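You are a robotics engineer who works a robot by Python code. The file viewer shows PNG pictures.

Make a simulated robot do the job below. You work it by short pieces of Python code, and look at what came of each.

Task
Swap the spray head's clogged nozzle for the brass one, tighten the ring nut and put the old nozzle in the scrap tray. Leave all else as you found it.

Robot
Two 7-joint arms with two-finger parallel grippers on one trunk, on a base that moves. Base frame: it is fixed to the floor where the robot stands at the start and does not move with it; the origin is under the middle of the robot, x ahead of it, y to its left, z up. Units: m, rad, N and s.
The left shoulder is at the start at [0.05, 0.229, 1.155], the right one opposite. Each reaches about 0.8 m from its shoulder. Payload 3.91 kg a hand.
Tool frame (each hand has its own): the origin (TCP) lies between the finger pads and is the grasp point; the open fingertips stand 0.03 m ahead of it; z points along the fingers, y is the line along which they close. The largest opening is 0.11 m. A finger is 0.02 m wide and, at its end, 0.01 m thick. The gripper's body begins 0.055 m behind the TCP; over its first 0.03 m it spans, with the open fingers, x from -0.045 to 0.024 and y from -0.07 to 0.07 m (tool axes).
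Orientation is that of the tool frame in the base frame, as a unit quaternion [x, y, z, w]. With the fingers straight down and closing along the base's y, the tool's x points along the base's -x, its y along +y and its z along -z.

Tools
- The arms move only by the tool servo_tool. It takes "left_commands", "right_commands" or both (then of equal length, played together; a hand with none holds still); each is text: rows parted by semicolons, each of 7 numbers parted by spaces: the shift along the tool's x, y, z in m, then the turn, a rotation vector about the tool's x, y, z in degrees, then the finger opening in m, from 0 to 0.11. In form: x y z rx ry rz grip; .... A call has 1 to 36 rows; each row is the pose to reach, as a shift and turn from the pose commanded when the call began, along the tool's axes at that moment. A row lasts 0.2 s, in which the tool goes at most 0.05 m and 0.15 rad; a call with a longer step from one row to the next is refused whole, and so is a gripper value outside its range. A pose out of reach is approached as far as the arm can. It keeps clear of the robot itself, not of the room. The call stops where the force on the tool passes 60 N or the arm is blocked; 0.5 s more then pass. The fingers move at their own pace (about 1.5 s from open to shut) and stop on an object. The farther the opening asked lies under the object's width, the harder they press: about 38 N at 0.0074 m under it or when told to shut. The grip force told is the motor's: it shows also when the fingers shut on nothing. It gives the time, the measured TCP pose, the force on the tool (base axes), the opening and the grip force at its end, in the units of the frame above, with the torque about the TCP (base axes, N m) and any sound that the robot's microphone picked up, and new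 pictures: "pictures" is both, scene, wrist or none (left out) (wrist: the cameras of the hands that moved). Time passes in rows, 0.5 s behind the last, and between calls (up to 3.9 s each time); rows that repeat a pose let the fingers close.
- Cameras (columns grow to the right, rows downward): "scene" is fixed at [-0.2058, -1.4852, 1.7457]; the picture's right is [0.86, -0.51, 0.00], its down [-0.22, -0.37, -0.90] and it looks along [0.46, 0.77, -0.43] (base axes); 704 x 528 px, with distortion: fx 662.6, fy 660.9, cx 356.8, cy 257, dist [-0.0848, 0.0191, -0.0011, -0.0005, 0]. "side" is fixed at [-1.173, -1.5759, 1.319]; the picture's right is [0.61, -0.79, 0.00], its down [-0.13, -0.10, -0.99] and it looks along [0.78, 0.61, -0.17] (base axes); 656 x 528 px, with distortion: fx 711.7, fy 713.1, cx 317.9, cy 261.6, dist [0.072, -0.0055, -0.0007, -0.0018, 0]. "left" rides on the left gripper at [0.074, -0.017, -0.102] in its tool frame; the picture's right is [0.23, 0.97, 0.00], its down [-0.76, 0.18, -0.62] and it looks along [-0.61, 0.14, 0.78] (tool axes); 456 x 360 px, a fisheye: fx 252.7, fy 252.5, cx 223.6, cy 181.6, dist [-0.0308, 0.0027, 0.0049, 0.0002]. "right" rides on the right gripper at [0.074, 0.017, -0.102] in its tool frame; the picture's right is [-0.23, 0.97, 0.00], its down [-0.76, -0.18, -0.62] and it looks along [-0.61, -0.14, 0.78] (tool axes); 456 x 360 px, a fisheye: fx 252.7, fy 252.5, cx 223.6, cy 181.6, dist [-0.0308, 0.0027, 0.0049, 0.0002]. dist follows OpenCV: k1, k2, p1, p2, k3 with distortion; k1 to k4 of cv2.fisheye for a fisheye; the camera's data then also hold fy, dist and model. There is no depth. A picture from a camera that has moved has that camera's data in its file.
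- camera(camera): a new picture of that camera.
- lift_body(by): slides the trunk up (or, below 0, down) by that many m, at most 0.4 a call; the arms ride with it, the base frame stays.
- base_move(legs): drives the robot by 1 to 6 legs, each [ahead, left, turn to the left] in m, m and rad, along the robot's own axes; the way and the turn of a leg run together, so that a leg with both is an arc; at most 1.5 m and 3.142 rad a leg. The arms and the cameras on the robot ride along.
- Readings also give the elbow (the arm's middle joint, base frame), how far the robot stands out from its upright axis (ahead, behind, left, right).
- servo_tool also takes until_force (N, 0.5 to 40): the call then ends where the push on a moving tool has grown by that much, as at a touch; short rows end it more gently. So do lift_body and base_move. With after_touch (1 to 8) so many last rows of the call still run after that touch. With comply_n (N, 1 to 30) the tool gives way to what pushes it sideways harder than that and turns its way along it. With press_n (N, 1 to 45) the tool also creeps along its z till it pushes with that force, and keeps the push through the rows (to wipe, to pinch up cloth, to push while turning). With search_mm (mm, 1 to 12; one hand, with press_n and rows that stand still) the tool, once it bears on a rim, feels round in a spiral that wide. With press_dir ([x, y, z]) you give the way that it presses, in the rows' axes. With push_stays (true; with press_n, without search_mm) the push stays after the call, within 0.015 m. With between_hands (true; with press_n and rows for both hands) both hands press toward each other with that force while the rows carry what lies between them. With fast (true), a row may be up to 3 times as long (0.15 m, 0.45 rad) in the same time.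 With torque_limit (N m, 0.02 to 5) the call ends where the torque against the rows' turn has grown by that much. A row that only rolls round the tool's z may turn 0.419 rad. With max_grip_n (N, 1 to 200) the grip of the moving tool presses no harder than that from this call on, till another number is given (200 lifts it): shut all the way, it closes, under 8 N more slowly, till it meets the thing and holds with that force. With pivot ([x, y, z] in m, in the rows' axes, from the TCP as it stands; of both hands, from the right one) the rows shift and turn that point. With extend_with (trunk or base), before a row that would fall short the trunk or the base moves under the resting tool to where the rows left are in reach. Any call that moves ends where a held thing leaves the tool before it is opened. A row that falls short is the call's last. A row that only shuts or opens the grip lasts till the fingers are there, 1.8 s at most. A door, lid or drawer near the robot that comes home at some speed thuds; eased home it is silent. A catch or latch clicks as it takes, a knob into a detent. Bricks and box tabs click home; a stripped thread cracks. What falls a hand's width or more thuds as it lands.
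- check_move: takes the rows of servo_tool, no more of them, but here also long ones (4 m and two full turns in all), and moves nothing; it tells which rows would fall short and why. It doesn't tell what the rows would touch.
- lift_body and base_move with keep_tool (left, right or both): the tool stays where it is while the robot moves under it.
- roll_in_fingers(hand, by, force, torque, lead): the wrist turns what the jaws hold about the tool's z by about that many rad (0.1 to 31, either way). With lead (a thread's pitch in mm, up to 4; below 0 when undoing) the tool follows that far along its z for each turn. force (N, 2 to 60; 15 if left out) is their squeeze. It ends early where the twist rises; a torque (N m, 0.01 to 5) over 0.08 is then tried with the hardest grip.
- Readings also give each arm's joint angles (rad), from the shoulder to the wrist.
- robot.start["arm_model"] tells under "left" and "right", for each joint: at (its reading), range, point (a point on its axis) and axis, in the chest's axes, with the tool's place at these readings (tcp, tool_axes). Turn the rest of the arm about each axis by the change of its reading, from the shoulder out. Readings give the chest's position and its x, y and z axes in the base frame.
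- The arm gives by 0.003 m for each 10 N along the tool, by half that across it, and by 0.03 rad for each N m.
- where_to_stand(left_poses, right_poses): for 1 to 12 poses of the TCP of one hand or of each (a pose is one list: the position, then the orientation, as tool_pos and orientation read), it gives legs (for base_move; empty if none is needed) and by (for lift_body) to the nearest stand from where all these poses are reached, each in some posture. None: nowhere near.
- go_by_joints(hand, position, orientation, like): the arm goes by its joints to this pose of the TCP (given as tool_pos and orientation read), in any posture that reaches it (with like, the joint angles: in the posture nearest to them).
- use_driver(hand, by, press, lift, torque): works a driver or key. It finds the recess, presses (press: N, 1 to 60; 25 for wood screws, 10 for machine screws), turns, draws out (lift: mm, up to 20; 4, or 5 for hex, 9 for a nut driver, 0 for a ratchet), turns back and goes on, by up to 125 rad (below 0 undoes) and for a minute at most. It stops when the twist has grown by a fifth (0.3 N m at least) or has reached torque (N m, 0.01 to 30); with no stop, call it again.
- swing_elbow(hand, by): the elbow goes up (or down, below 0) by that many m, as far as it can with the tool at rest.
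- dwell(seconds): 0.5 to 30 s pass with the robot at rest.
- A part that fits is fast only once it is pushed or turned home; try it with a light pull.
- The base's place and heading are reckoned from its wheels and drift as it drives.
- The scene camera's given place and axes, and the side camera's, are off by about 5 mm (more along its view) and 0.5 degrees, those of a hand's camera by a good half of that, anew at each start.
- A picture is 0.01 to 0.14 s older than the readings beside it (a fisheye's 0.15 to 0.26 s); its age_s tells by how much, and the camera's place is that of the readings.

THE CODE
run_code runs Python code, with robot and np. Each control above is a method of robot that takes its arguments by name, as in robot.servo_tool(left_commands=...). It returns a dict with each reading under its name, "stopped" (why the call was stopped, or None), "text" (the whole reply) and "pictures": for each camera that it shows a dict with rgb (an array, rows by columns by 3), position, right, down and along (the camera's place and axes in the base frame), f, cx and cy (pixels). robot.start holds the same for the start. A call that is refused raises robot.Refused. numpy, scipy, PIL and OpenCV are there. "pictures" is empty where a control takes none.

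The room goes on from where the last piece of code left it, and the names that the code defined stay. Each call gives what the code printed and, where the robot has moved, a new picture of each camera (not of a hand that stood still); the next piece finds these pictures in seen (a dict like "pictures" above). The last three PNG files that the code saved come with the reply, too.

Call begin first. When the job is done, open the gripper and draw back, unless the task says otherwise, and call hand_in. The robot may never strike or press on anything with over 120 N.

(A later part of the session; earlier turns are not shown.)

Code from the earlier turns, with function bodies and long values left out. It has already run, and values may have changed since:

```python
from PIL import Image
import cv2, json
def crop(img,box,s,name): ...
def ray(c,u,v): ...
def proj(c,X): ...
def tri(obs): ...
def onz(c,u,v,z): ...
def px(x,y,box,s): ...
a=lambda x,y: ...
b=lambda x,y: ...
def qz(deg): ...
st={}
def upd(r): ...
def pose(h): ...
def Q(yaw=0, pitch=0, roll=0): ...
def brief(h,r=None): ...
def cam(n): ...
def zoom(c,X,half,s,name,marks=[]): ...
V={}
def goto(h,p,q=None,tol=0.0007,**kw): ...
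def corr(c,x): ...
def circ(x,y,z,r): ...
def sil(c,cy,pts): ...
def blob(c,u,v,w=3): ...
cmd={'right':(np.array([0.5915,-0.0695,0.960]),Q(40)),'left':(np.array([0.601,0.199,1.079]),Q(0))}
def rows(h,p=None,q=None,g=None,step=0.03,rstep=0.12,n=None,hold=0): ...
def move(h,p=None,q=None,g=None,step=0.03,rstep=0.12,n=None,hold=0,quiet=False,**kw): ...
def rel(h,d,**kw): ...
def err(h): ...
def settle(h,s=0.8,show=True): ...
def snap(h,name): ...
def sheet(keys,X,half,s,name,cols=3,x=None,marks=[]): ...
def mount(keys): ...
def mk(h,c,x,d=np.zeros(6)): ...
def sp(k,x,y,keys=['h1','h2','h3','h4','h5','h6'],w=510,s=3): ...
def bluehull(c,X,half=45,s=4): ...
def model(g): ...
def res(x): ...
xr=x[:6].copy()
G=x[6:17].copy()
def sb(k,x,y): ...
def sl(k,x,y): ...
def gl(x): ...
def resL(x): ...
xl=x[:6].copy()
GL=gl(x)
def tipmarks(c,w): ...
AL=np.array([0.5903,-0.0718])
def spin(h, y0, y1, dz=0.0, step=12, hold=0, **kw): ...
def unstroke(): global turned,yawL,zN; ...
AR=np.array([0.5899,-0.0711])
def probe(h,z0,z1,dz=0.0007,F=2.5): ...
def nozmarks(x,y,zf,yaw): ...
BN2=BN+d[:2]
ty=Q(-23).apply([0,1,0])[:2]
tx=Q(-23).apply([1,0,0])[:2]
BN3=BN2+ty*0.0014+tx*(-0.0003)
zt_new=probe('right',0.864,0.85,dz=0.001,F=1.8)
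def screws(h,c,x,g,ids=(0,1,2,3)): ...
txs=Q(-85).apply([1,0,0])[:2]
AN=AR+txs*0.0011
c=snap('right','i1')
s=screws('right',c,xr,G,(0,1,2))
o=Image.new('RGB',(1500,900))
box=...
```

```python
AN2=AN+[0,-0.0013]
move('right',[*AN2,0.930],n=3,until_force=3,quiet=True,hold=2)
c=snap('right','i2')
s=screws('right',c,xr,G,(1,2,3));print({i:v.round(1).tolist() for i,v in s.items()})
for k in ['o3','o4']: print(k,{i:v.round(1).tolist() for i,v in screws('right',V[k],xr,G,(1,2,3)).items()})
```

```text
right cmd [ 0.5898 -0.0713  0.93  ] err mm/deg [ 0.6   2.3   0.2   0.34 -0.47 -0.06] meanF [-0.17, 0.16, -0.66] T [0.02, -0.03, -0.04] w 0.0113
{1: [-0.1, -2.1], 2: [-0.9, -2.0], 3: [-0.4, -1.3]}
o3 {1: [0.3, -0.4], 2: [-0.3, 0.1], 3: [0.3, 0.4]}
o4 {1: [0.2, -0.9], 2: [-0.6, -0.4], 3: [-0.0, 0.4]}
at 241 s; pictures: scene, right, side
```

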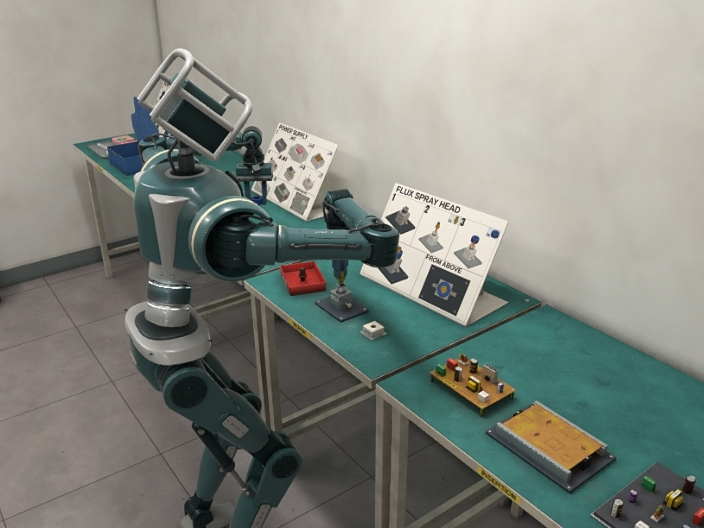

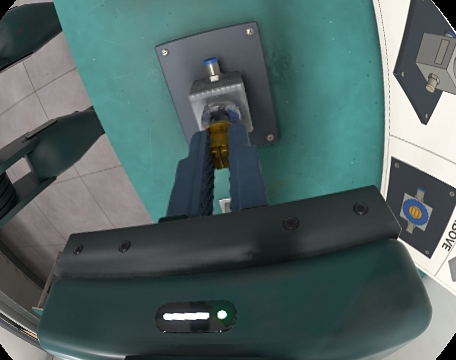

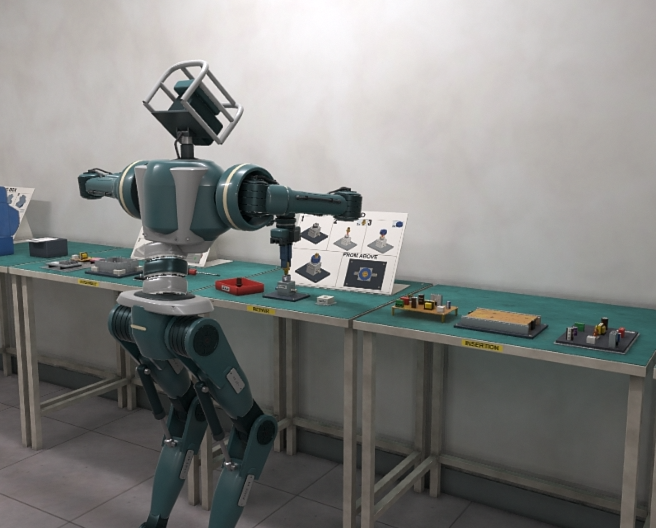

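```python
z=probe('right',0.930,0.908,dz=0.0012,F=3.0)
c=snap('right','i3')
o=Image.new('RGB',(1500,900))
for i,k in enumerate(['o3','i3']):
    box=(145,10,295,190)
    o.paste(Image.fromarray(V[k]['rgb']).crop(box).resize((750,900),Image.BICUBIC),(750*i,0))
o.save('a.png')
print({i:v.round(1).tolist() for i,v in screws('right',c,xr,G,(1,2,3)).items()})
```

```text
(0.9288, 0.9288, [0.19, 0.04, -0.68])
(0.9276, 0.9293, [0.16, -0.19, -0.68])
(0.9264, 0.9282, [0.09, 0.01, -0.88])
(0.9252, 0.9247, [0.27, -0.09, -0.77])
(0.924, 0.922, [0.27, 0.08, -0.75])
(0.9228, 0.922, [0.36, 0.24, -0.65])
(0.9216, 0.9226, [-0.11, -0.44, -0.69])
(0.9204, 0.9191, [-0.29, -0.13, -0.88])
(0.9192, 0.9191, [-0.01, 0.23, -0.88])
(0.918, 0.9182, [0.05, 0.34, -0.61])
(0.9168, 0.9163, [0.4, -0.22, -0.57])
(0.9156, 0.915, [0.47, 0.29, -0.51])
(0.9144, 0.9148, [-0.1, -0.07, -0.39])
(0.9132, 0.9142, [0.41, -0.01, -0.45])
(0.912, 0.9129, [-0.02, 0.41, -0.46])
(0.9108, 0.9109, [-0.29, 0.81, -0.16])
(0.9096, 0.9106, [1.59, 1.89, 1.83])
(0.9084, 0.9106, [-1.2, 1.77, 4.64])
right cmd [ 0.5898 -0.0713  0.9084] err mm/deg [1.1  2.   2.2  0.   0.   0.11] meanF [-1.38, 1.29, 4.79] T [-0.02, 0.05, -0.02] w 0.0113
{1: [1.2, -0.8], 2: [-0.5, -0.9], 3: [-0.4, 0.9]}
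at 258 s; pictures: scene, right, side, a.png
```

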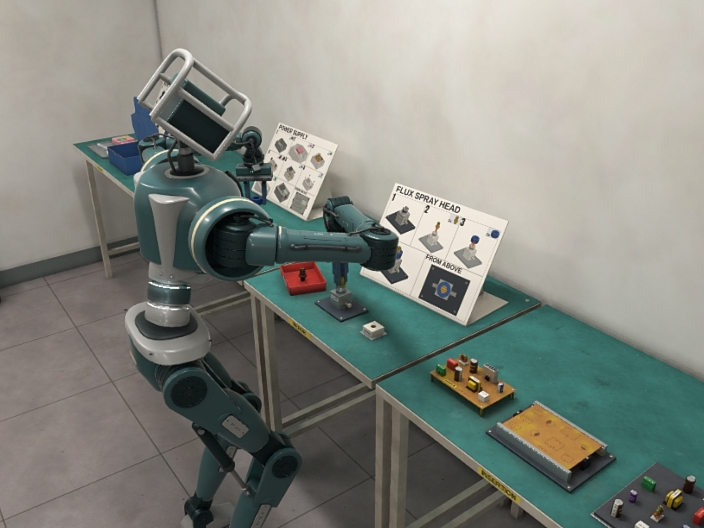

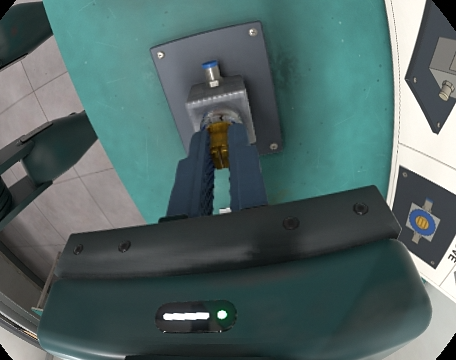

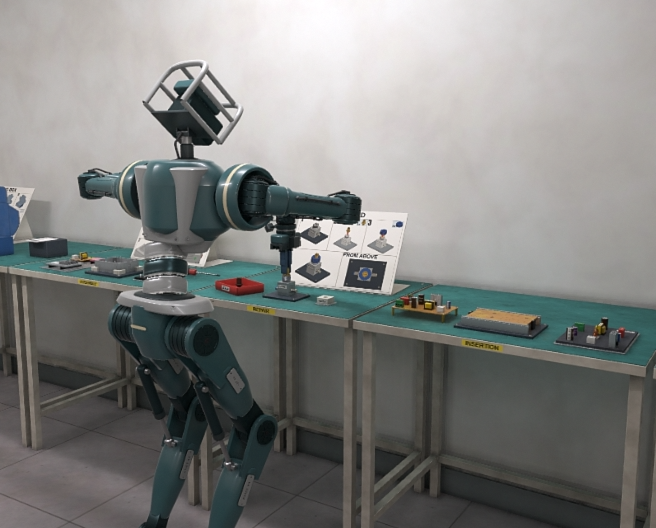

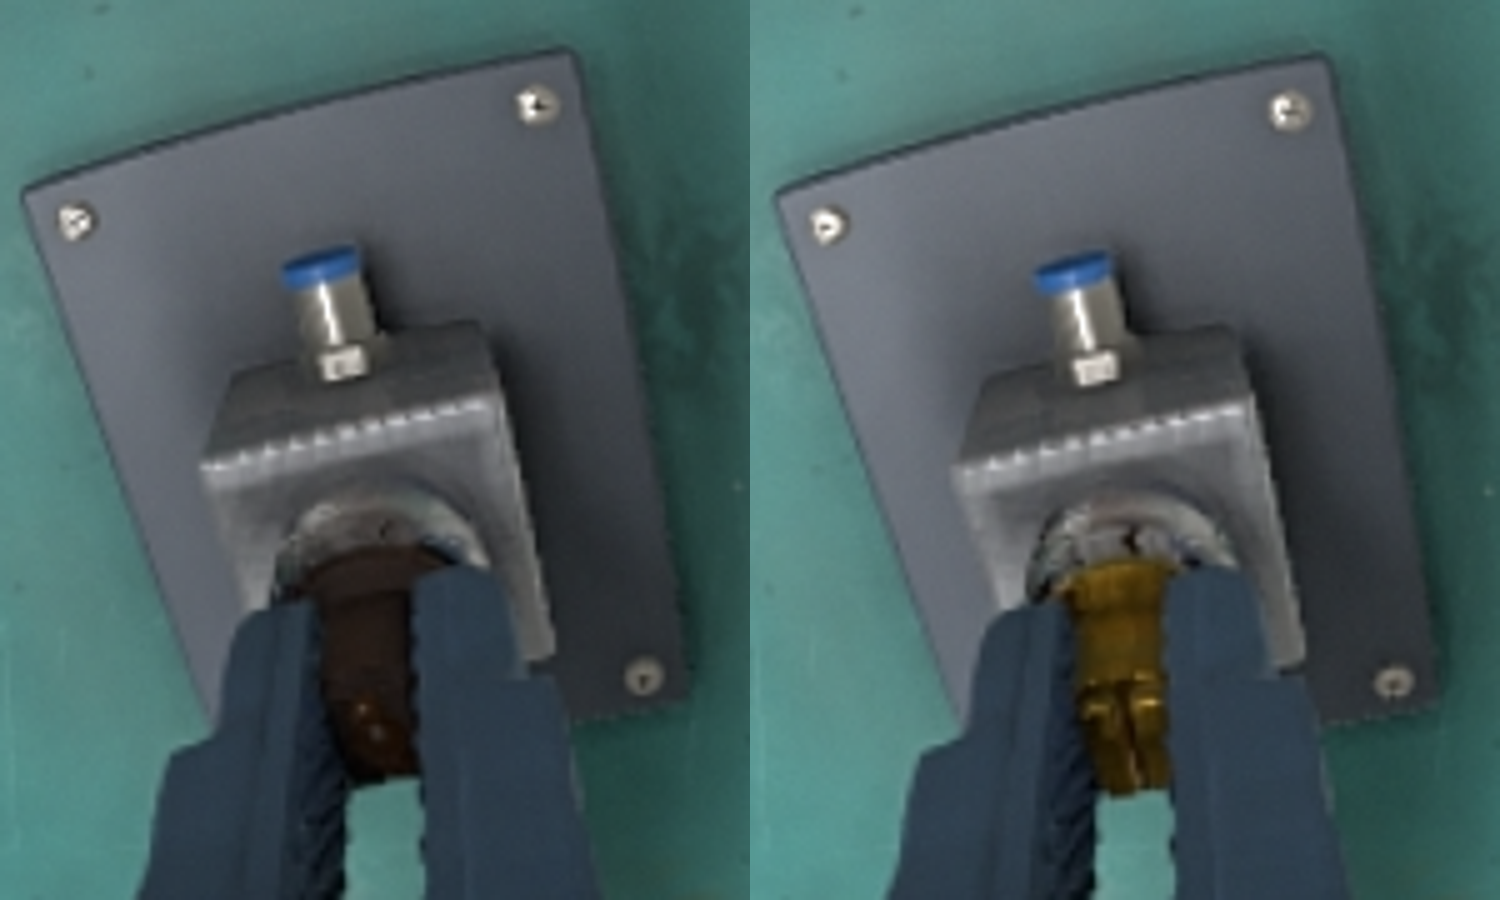

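```python
move('right',[*AN2,0.910],quiet=True,hold=1)
move('right',g=0.018,hold=4)
move('right',[*AN2,0.913],quiet=True,hold=1)
z=probe('right',0.913,0.905,dz=0.001,F=2.2)
move('right',[*AN2,0.914],quiet=True,hold=1)
move('right',g=0.05,hold=3,quiet=True)
move('right',[*AR,0.95],step=0.01,quiet=True)
c=snap('right','i4')
o=Image.new('RGB',(1400,700))
for i,k in enumerate(['o1','i4']):
    box=(185,75,255,145)
    o.paste(Image.fromarray(V[k]['rgb']).crop(box).resize((700,700),Image.BICUBIC),(700*i,0))
o.save('a.png')
move('right',[0.57,-0.10,0.945],Q(0,-40),quiet=True)
c=snap('right','i5'); zoom(mk('right',c,xr),[*AR,0.88],40,12,'b.png')
```

```text
right t 259.4 pos [ 0.5906 -0.0702  0.9119] ypr [-85.1  -0.1   0.1] F [0.3, 0.2, -0.1] T [0.0, -0.03, -0.01] w 0.0182 gf 0.0 stopped None
   | right joints allow a turn about the tool's z of: [3.316, -2.618]
(0.912, 0.9139, [0.29, -0.14, -0.04])
(0.911, 0.9109, [-0.06, -0.13, -0.36])
(0.91, 0.9098, [0.31, -0.31, 0.22])
(0.909, 0.909, [0.28, 0.08, -0.1])
(0.908, 0.9088, [-0.19, -0.81, 2.04])
(0.907, 0.9087, [0.77, 0.43, 4.46])
right cmd [ 0.5899 -0.0711  0.95  ] err mm/deg [ 1.4   0.9   1.5  -0.08 -0.08 -0.06] meanF [-0.23, -0.13, -0.33] T [-0.02, 0.03, 0.0] w 0.0499
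right cmd [ 0.57  -0.1    0.945] err mm/deg [ 0.1  -0.1   0.7   0.25  0.01 -0.03] meanF [-0.05, -0.32, -0.17] T [-0.02, -0.02, 0.02] w 0.0499
b.png box (212, 37, 292, 117) s 12
at 274 s; pictures: scene, right, side, a.png, b.png
```

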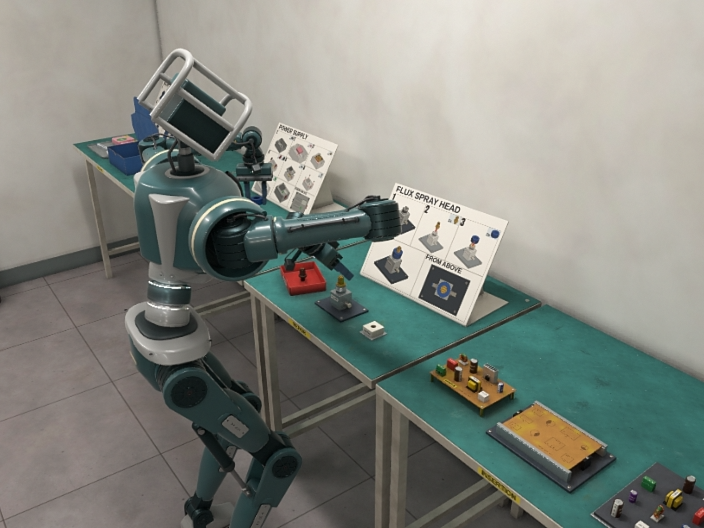

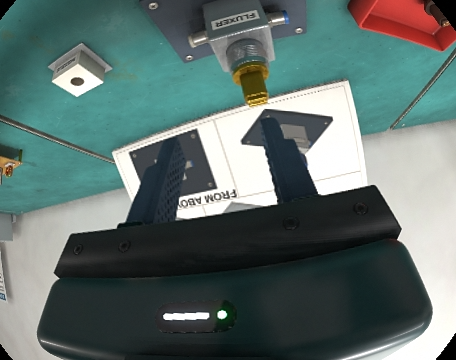

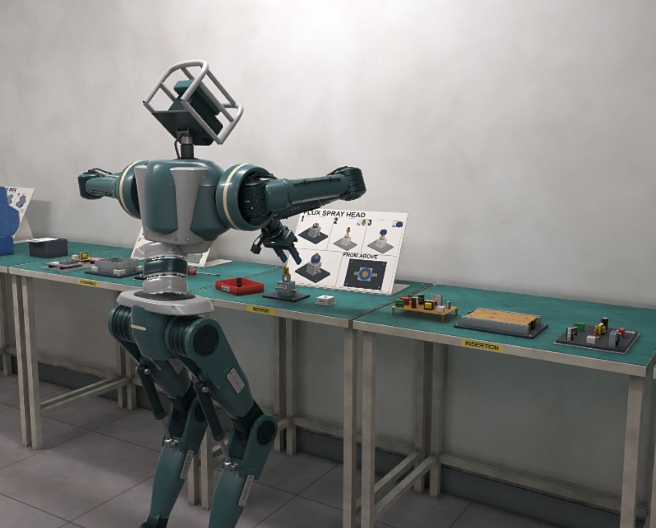

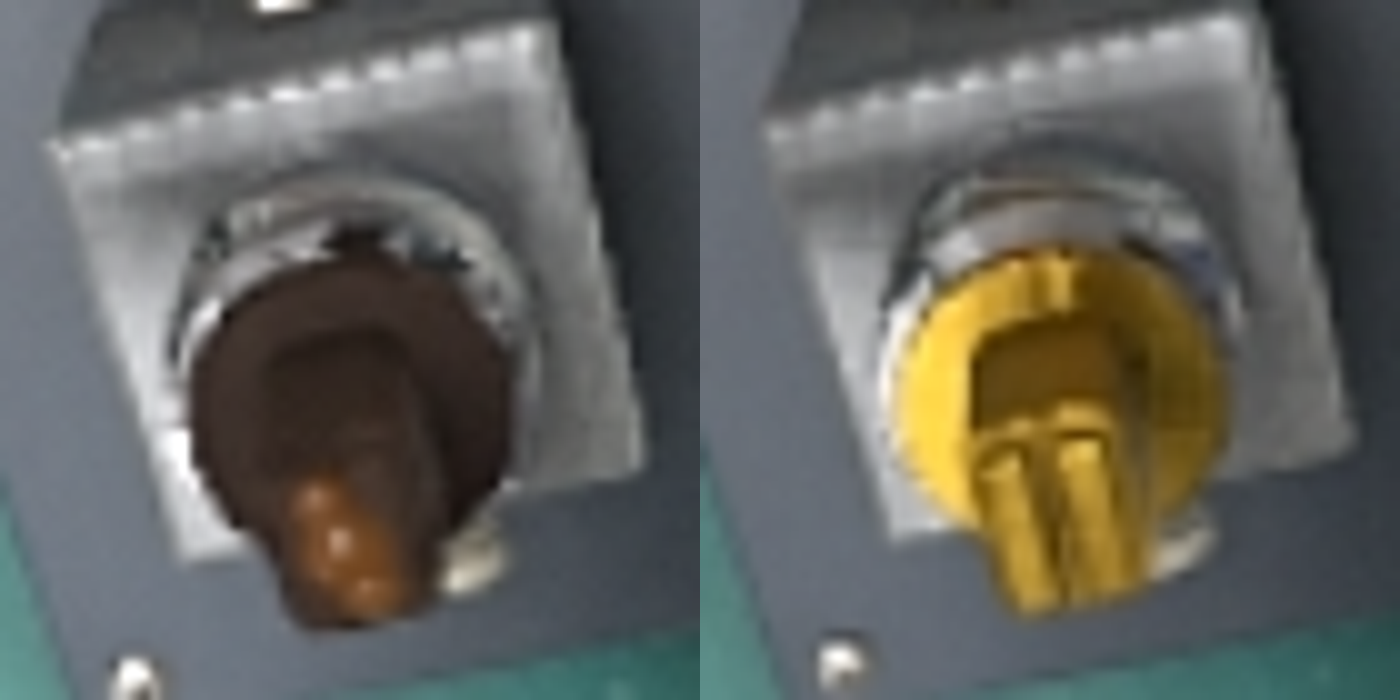

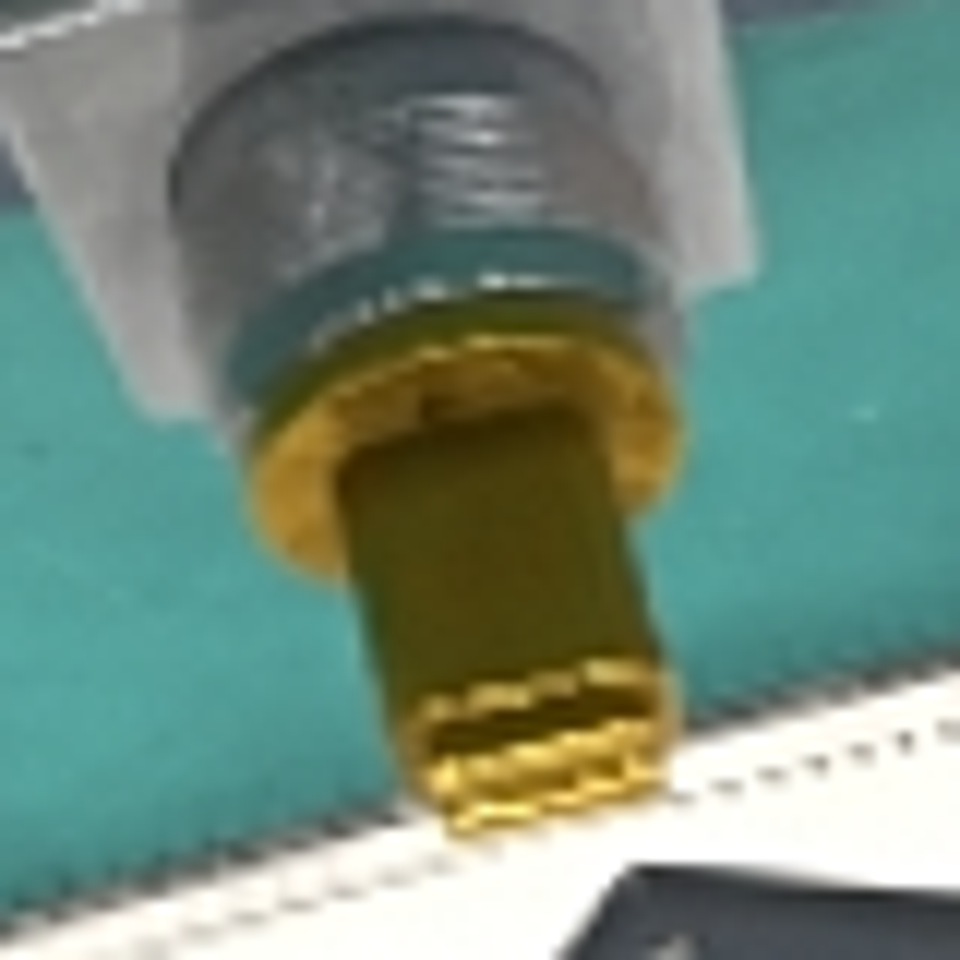

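```python
move('right',[0.56,-0.16,0.99],Q(0,-15),g=0.11,quiet=True)
move('right',[0.54,-0.34,1.0],Q(0),quiet=True)
move('left',[*AL,0.992],Q(60),quiet=True)
spin('left',60,200,step=15)
move('left',[*AL,0.9519],step=0.01,quiet=True)
c=snap('left','m1')
def lscr(k,ids=(0,1,2,3)): 
    s=screws('left',V[k],xl,GL,ids);print(k,{i:v.round(1).tolist() for i,v in s.items()});return s
lscr('n8',(1,2,3));lscr('m1',(1,2,3));lscr('n7',(1,2,3));lscr('n6',(1,2,3));lscr('n5',(1,2,3))
def pair(ks,box,s,name):
    w,hh=(box[2]-box[0])*s,(box[3]-box[1])*s
    o=Image.new('RGB',(w*len(ks),hh))
    for i,k in enumerate(ks):
        im=np.array(Image.fromarray(V[k]['rgb']).crop(box).resize((w,hh),Image.BICUBIC));im=(255*(im/255.)**0.75).astype(np.uint8)
        o.paste(Image.fromarray(im),(w*i,0))
    o.save(name)
pair(['n8','m1'],(145,20,305,210),5,'a.png')
```

```text
left cmd [ 0.5903 -0.0718  0.9519] err mm/deg [-1.4  -1.1  -1.2  -0.21 -0.15 -0.42] meanF [0.1, 0.05, -0.03] T [0.0, -0.01, 0.03] w 0.0387
n8 {1: [-1.9, 1.2], 2: [-1.5, 1.2], 3: [-1.5, 1.0]}
m1 {1: [0.7, 3.4], 2: [0.9, 3.6], 3: [1.3, 3.2]}
n7 {1: [0.4, 0.3], 2: [0.7, 0.5], 3: [0.6, 0.3]}
n6 {1: [-0.1, 1.1], 2: [-0.2, 1.0], 3: [-0.4, 1.6]}
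n5 {1: [0.7, 0.3], 2: [0.6, 0.1], 3: [0.2, 0.1]}
at 285 s; pictures: scene, right, left, side, a.png
```

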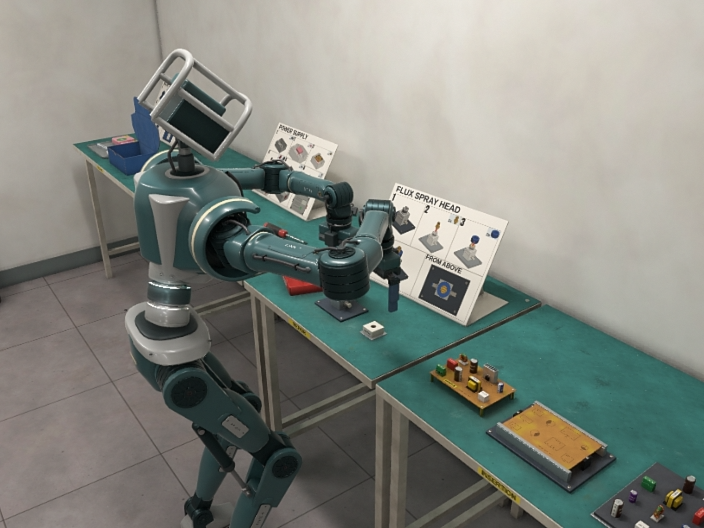

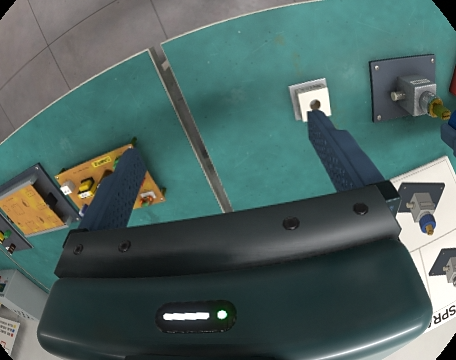

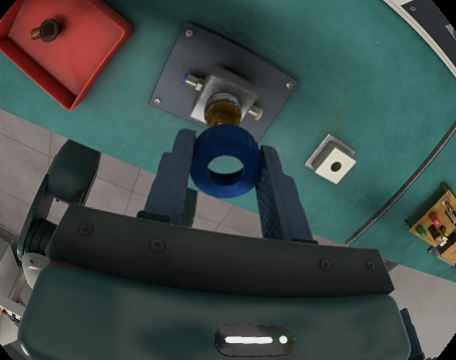

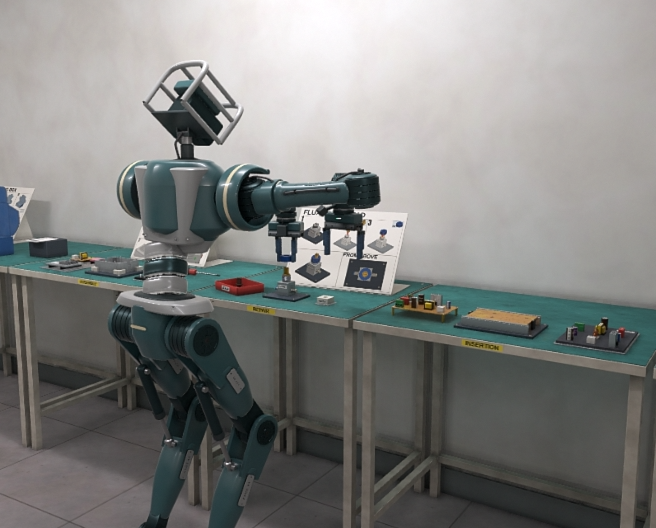

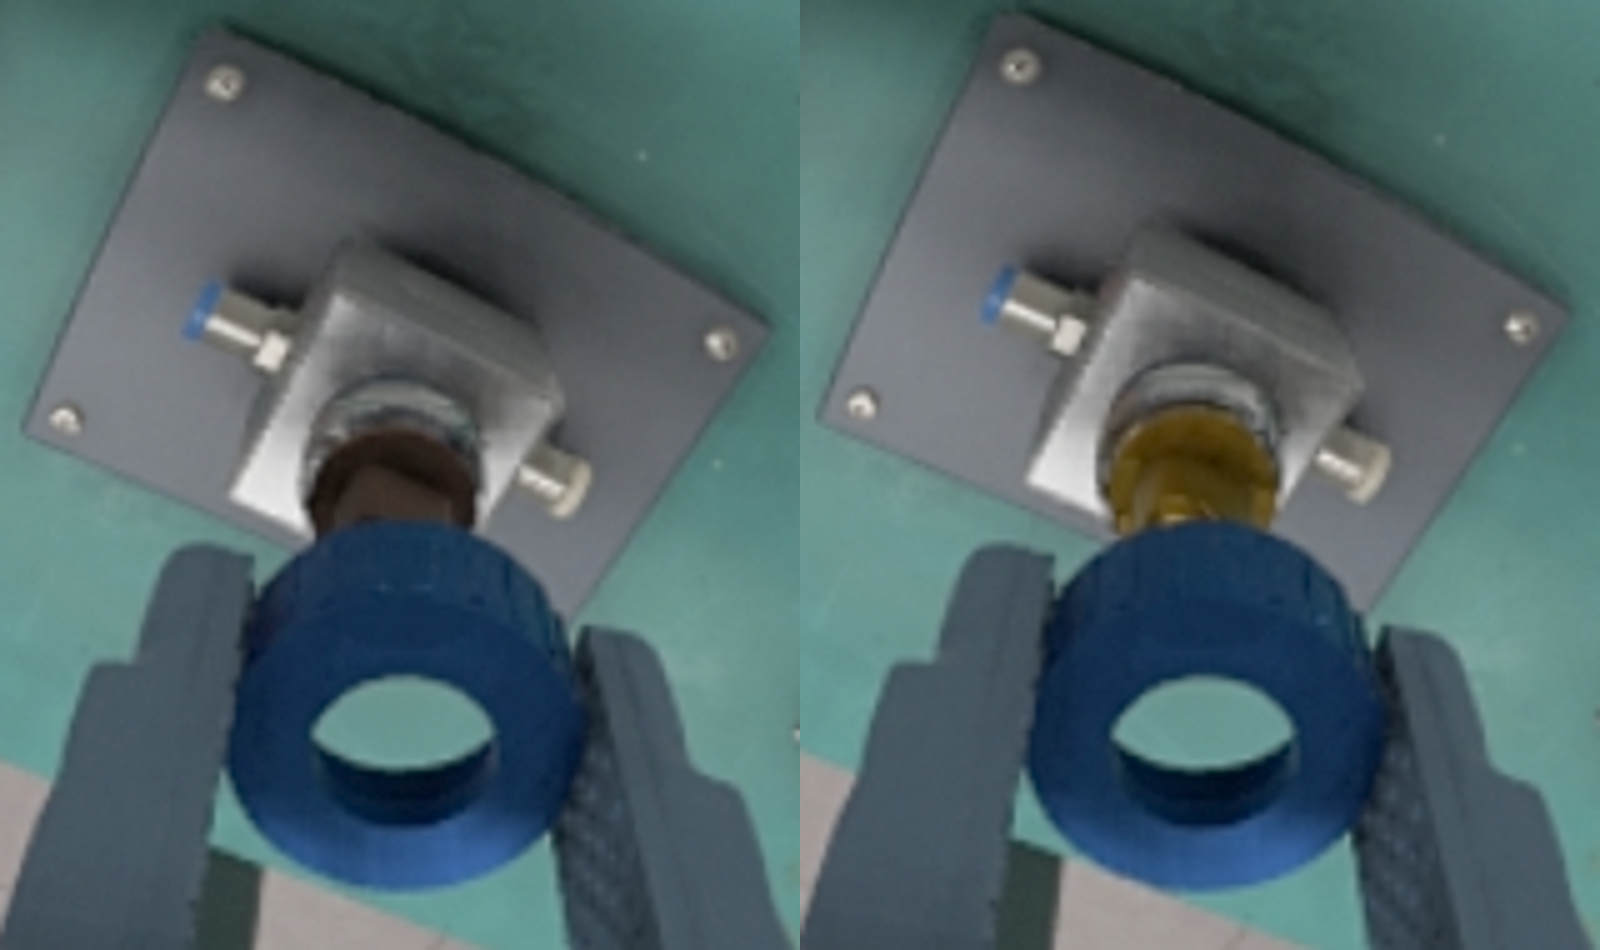

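```python
ref=np.array([0.2,0.7])
def lcorr(name,z,gain=0.8):
    s=lscr(name,(1,2,3)); d=np.mean(list(s.values()),0)-ref
    p=cmd['left'][0][:2]+ (d/1000 + (AL-cmd['left'][0][:2]))*gain
    print('apparent head minus hand (mm)',(d+1000*(AL-cmd['left'][0][:2])).round(2))
    return move('left',[*p,z],step=0.004,until_force=3,quiet=True,hold=1)
lcorr('m1',0.932); snap('left','m2')
lcorr('m2',0.922); snap('left','m3')
s=lscr('m3',(1,2,3)); print(np.mean(list(s.values()),0)-ref+1000*(AL-cmd['left'][0][:2]))
pair(['n7','m3'],(145,20,305,210),5,'a.png')
```

```text
m1 {1: [0.7, 3.4], 2: [0.9, 3.6], 3: [1.3, 3.2]}
apparent head minus hand (mm) [0.76 2.66]
left cmd [ 0.5909 -0.0697  0.932 ] err mm/deg [-1.81 -1.63 -1.9  -0.21 -0.15 -0.42] meanF [0.11, 0.13, -0.34] T [-0.03, -0.02, -0.01] w 0.0387
m2 {1: [-0.1, 2.1], 2: [0.1, 2.5], 3: [0.4, 2.3]}
apparent head minus hand (mm) [-0.68 -0.57]
left cmd [ 0.5904 -0.0701  0.922 ] err mm/deg [-1.96 -1.58 -0.8  -0.21 -0.15 -0.42] meanF [0.01, -0.14, -0.62] T [0.03, -0.03, 0.0] w 0.0387
m3 {1: [1.0, 2.2], 2: [0.9, 2.7], 3: [1.1, 2.6]}
[0.73041549 0.08646188]
at 289 s; pictures: scene, left, side, a.png
```

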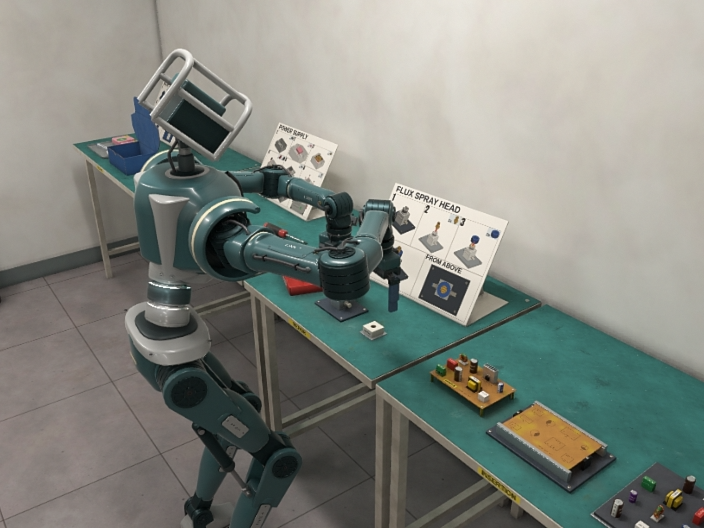

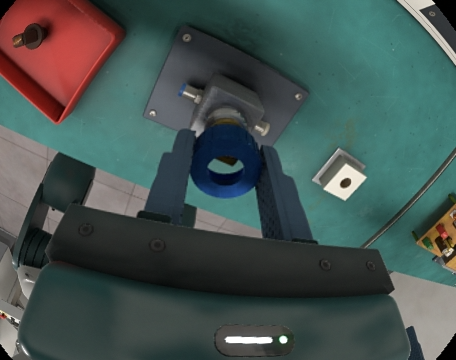

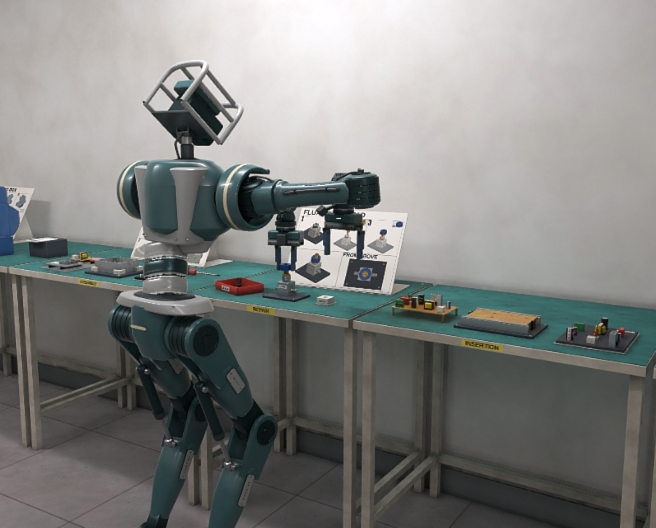

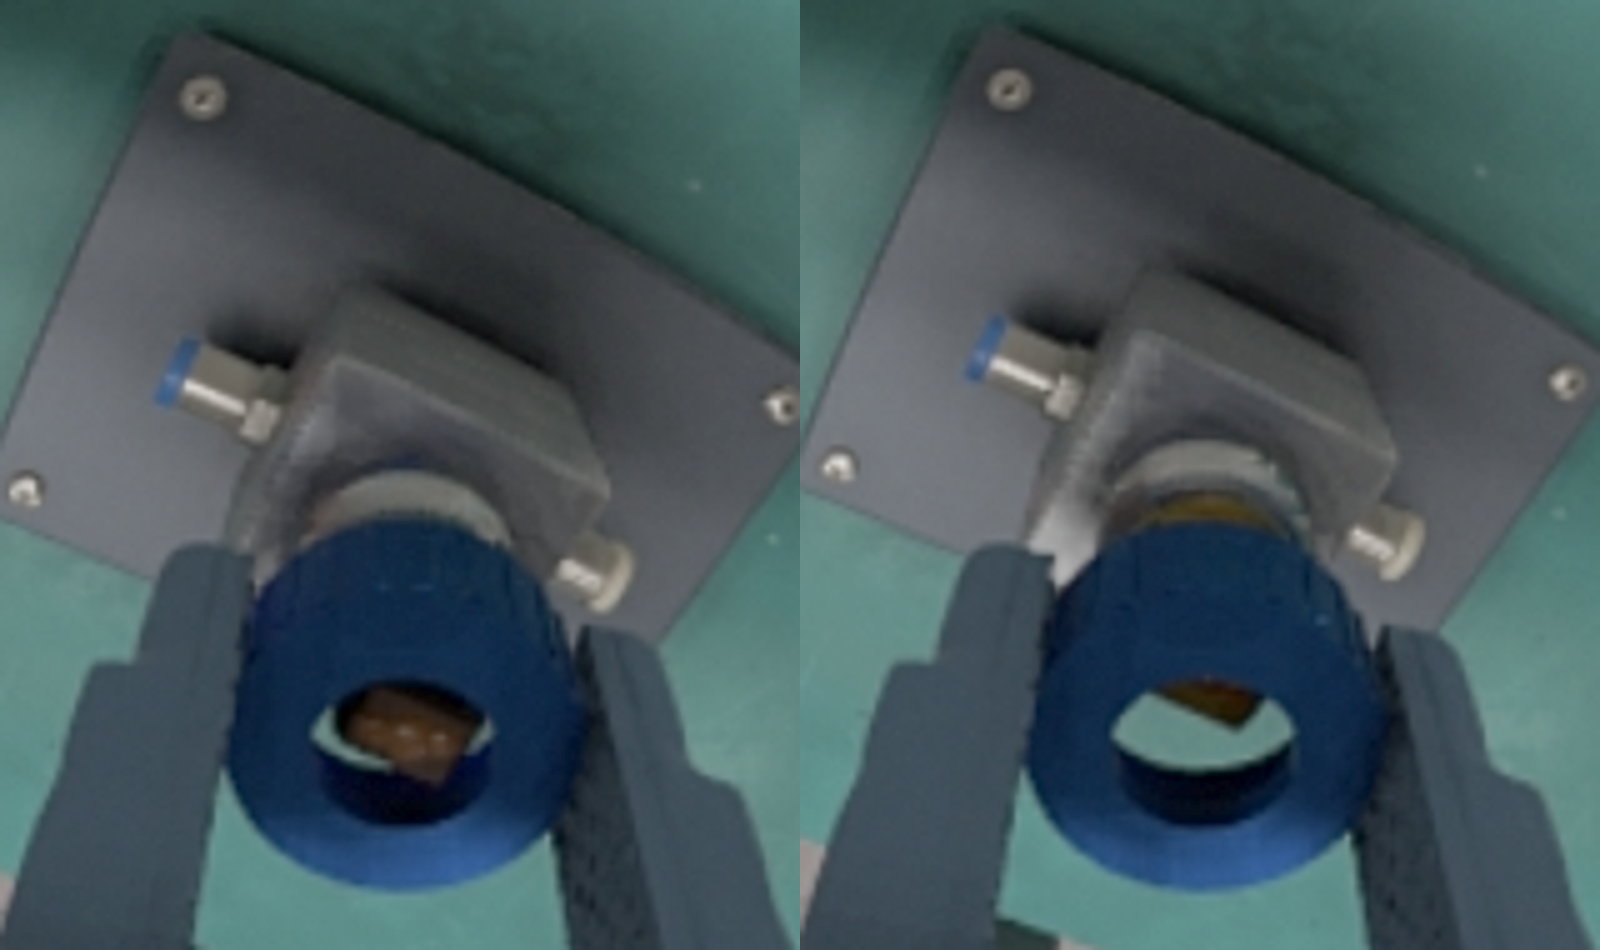

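```python
move('left',[cmd['left'][0][0]+0.0005,cmd['left'][0][1],0.920],quiet=True,hold=1)
z=probe('left',0.920,0.893,dz=0.0015,F=2.5)
snap('left','m4'); s=lscr('m4',(1,2,3)); print(np.mean(list(s.values()),0)-ref+1000*(AL-cmd['left'][0][:2]))
pair(['n5','m4'],(145,20,305,210),5,'a.png')
```

```text
(0.9185, 0.9153, [-0.16, -0.01, -0.45])
(0.917, 0.9153, [-0.07, -0.07, -0.68])
(0.9155, 0.9133, [0.1, -0.19, -0.14])
(0.914, 0.9135, [-0.16, 0.01, -0.13])
(0.9125, 0.9108, [0.08, -0.05, -0.3])
(0.911, 0.9103, [0.3, -0.05, -0.44])
(0.9095, 0.9086, [-0.34, 0.2, -0.53])
(0.908, 0.9069, [0.22, -0.17, -0.09])
(0.9065, 0.9056, [0.07, -0.21, -0.34])
(0.905, 0.903, [-0.33, -0.05, -0.41])
(0.9035, 0.9048, [0.06, 0.31, 1.97])
(0.902, 0.9029, [-0.79, 0.02, 5.37])
left cmd [ 0.5909 -0.0701  0.902 ] err mm/deg [-1.86 -1.18  0.8  -0.07 -0.25 -0.42] meanF [-0.63, 0.15, 5.44] T [0.11, -0.02, -0.01] w 0.0387
m4 {1: [2.0, 2.8], 2: [1.4, 2.9], 3: [1.5, 3.9]}
[0.86374882 0.78646188]
at 301 s; pictures: scene, left, side, a.png
```

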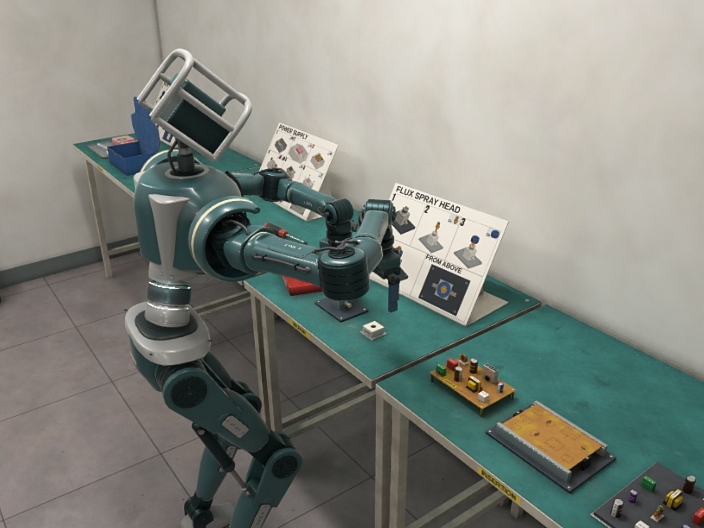

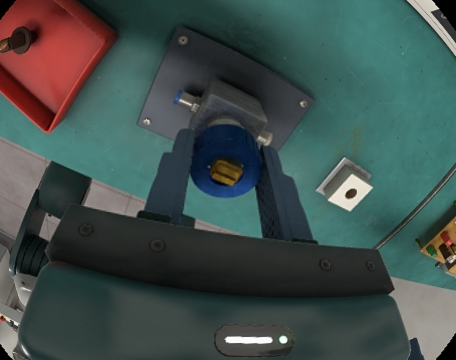

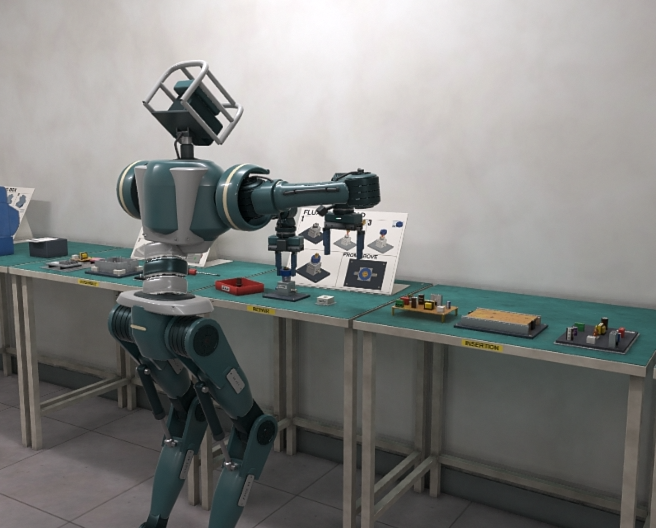

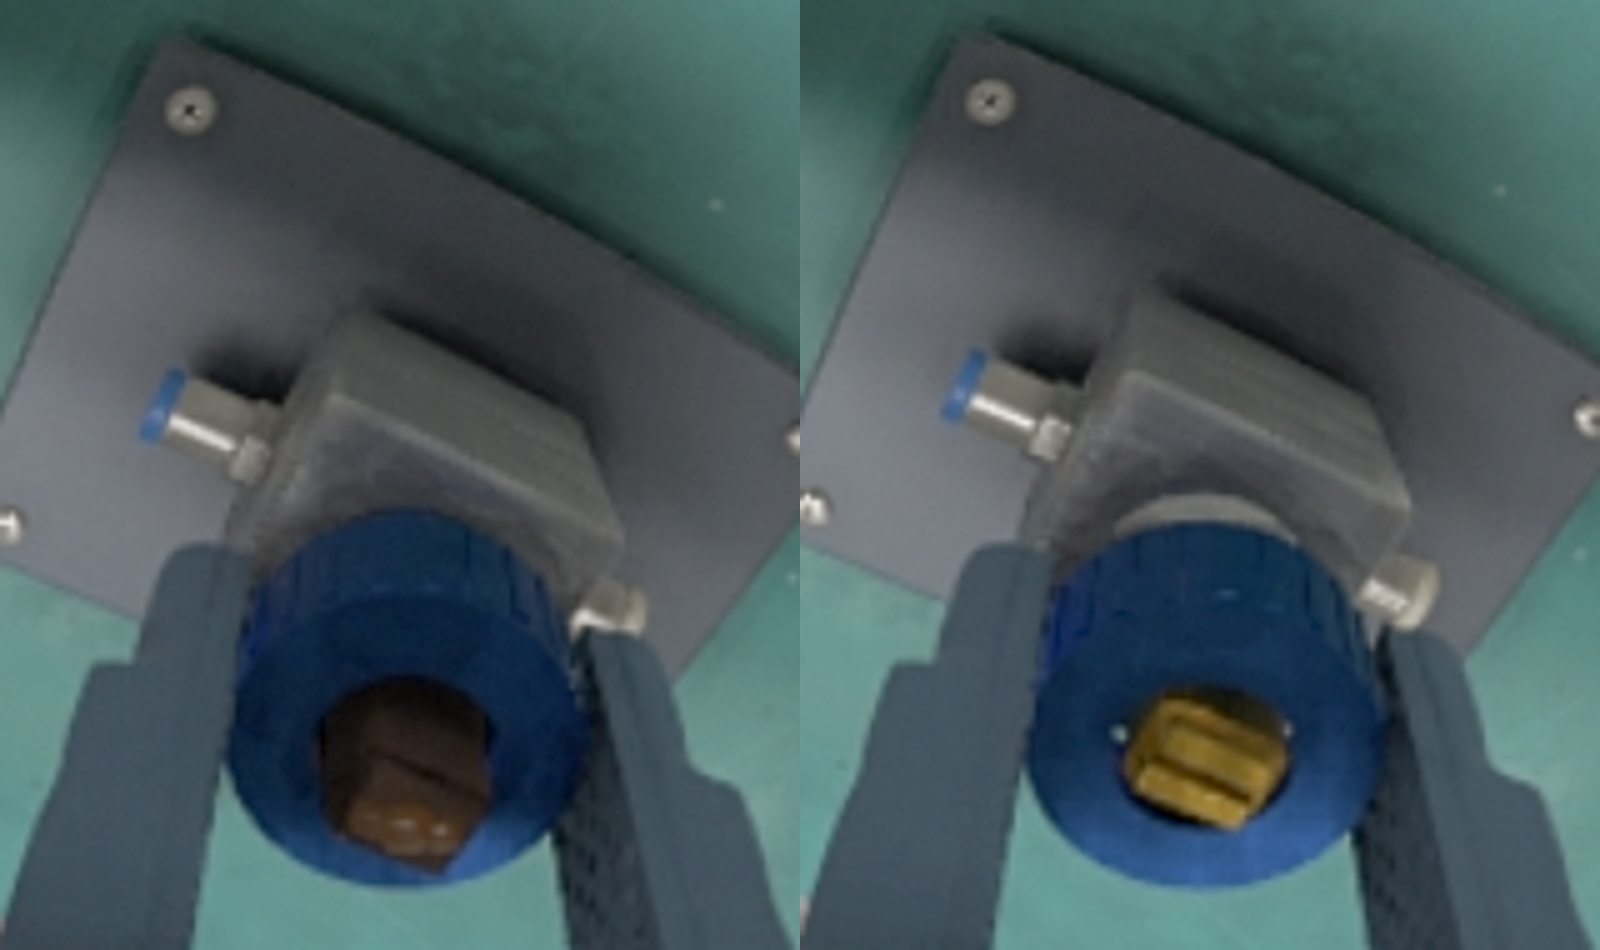

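```python
p=cmd['left'][0]
move('left',[p[0],p[1],0.9055],quiet=True,hold=1)
move('left',[p[0]+0.0006,p[1]+0.001,0.9055],quiet=True,hold=2)
z=probe('left',0.9055,0.893,dz=0.0012,F=3)
snap('left','m5'); s=lscr('m5',(1,2,3)); print(np.mean(list(s.values()),0)-ref+1000*(AL-cmd['left'][0][:2]))
pair(['n6','m5'],(145,20,305,210),5,'a.png')
```

```text
(0.9043, 0.9033, [-0.02, 0.18, -0.7])
(0.9031, 0.904, [-0.29, 0.34, 2.06])
(0.9019, 0.9039, [-0.61, 0.44, 4.35])
left cmd [ 0.5915 -0.0691  0.9019] err mm/deg [-1.46  0.72 -0.1  -0.21 -0.15 -0.42] meanF [0.69, -0.54, -0.36] T [0.01, -0.05, -0.03] w 0.0387
m5 {1: [0.8, 1.4], 2: [1.0, 1.6], 3: [1.1, 1.7]}
[-0.40291784 -1.84687145]
at 306 s; pictures: scene, side, a.png
```

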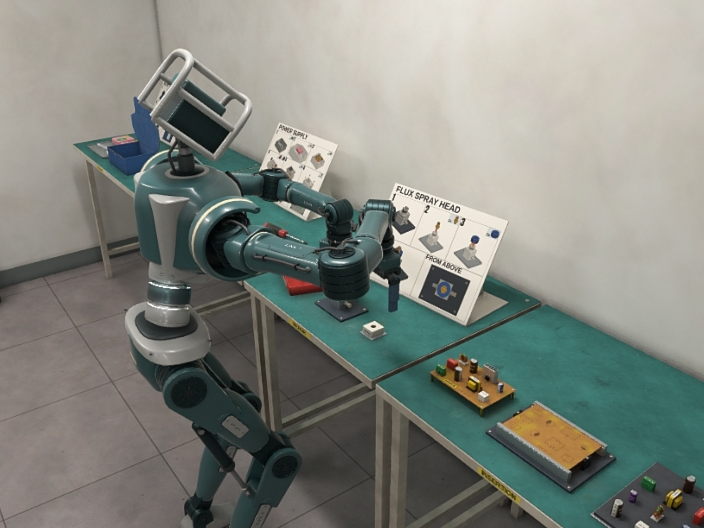

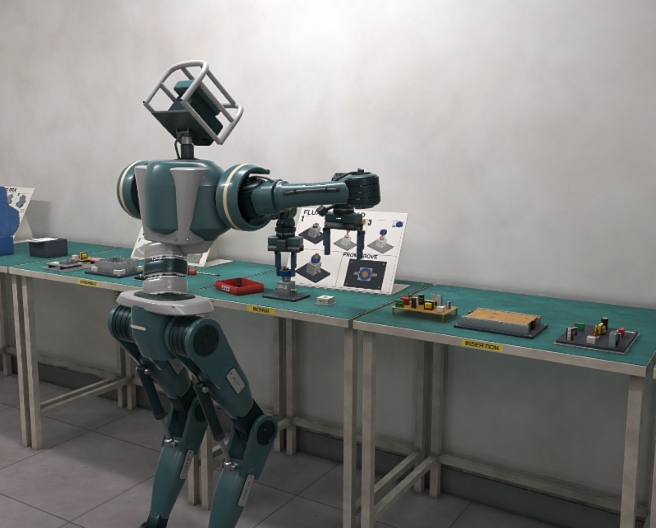

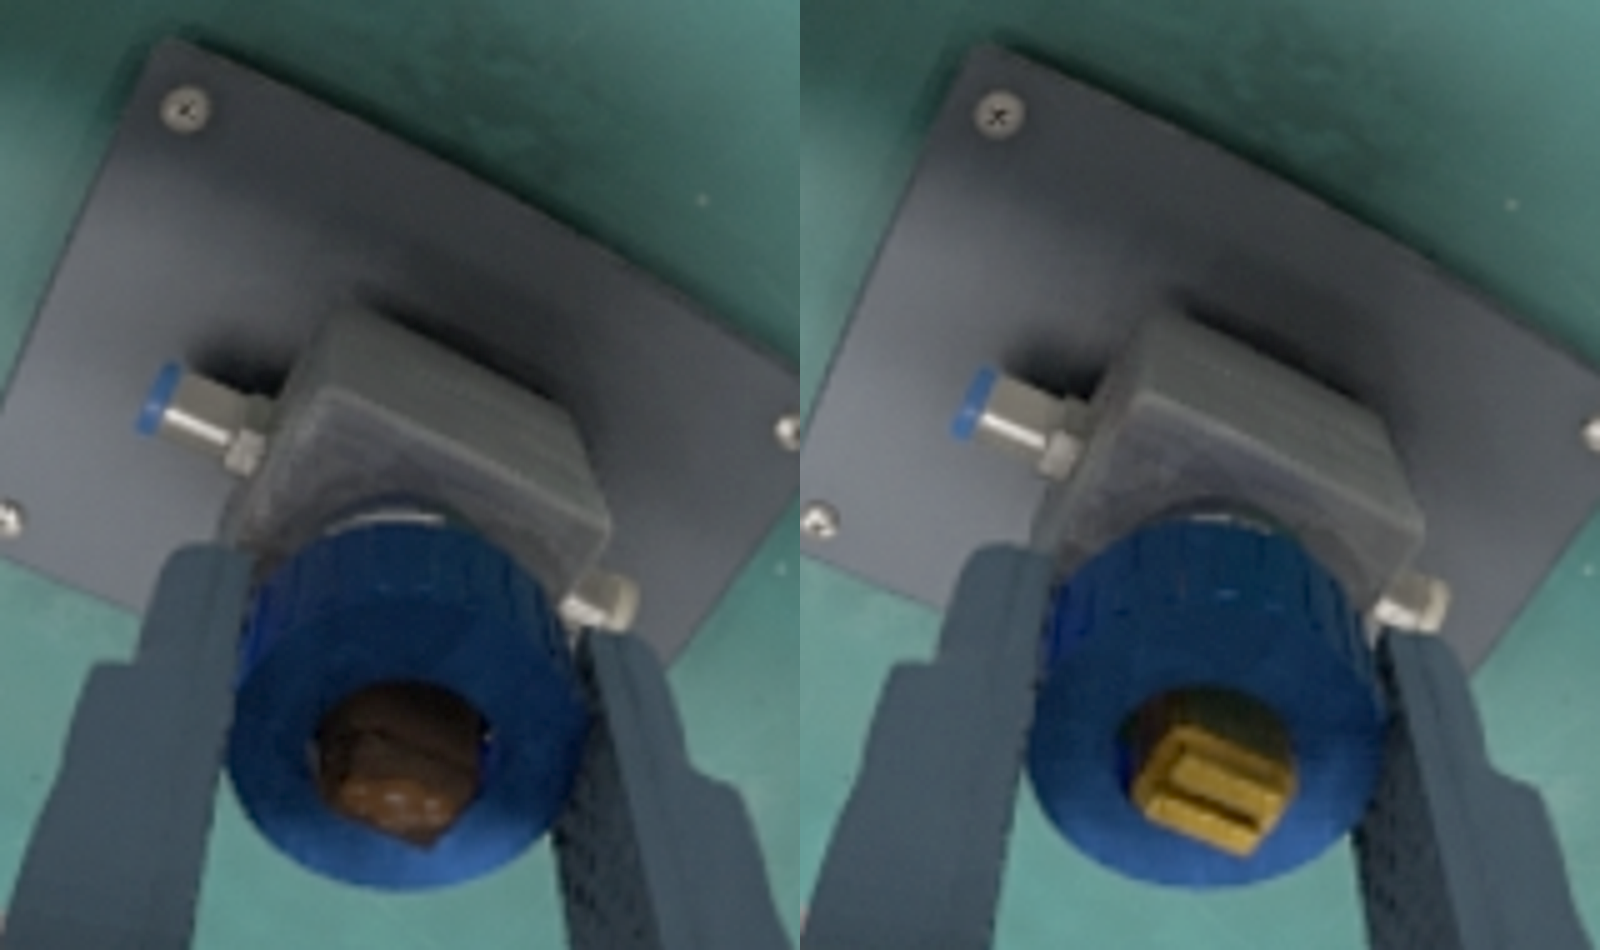

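```python
p=cmd['left'][0]
move('left',[p[0]-0.0003,p[1]-0.0012,0.9015],quiet=True,hold=2)
z=probe('left',0.9015,0.892,dz=0.001,F=3)
snap('left','m6'); s=lscr('m6',(1,2,3)); print(np.mean(list(s.values()),0)-ref+1000*(AL-cmd['left'][0][:2]))
pair(['n5','m6'],(145,20,305,210),5,'a.png')
```

```text
(0.9005, 0.8993, [0.0, 0.46, -0.47])
(0.8995, 0.8994, [-0.33, 0.12, -0.23])
(0.8985, 0.8975, [0.53, -0.53, 0.14])
(0.8975, 0.8975, [0.17, -0.14, 2.83])
(0.8965, 0.8975, [0.16, 0.61, 4.4])
left cmd [ 0.5912 -0.0703  0.8965] err mm/deg [-0.66 -0.88  1.   -0.19 -0.27 -0.42] meanF [-0.09, 0.8, 4.48] T [0.07, -0.03, -0.01] w 0.0384
m6 {1: [1.9, 1.9], 2: [1.4, 1.9], 3: [1.5, 3.2]}
[0.53041549 0.11979522]
at 313 s; pictures: scene, left, side, a.png
```

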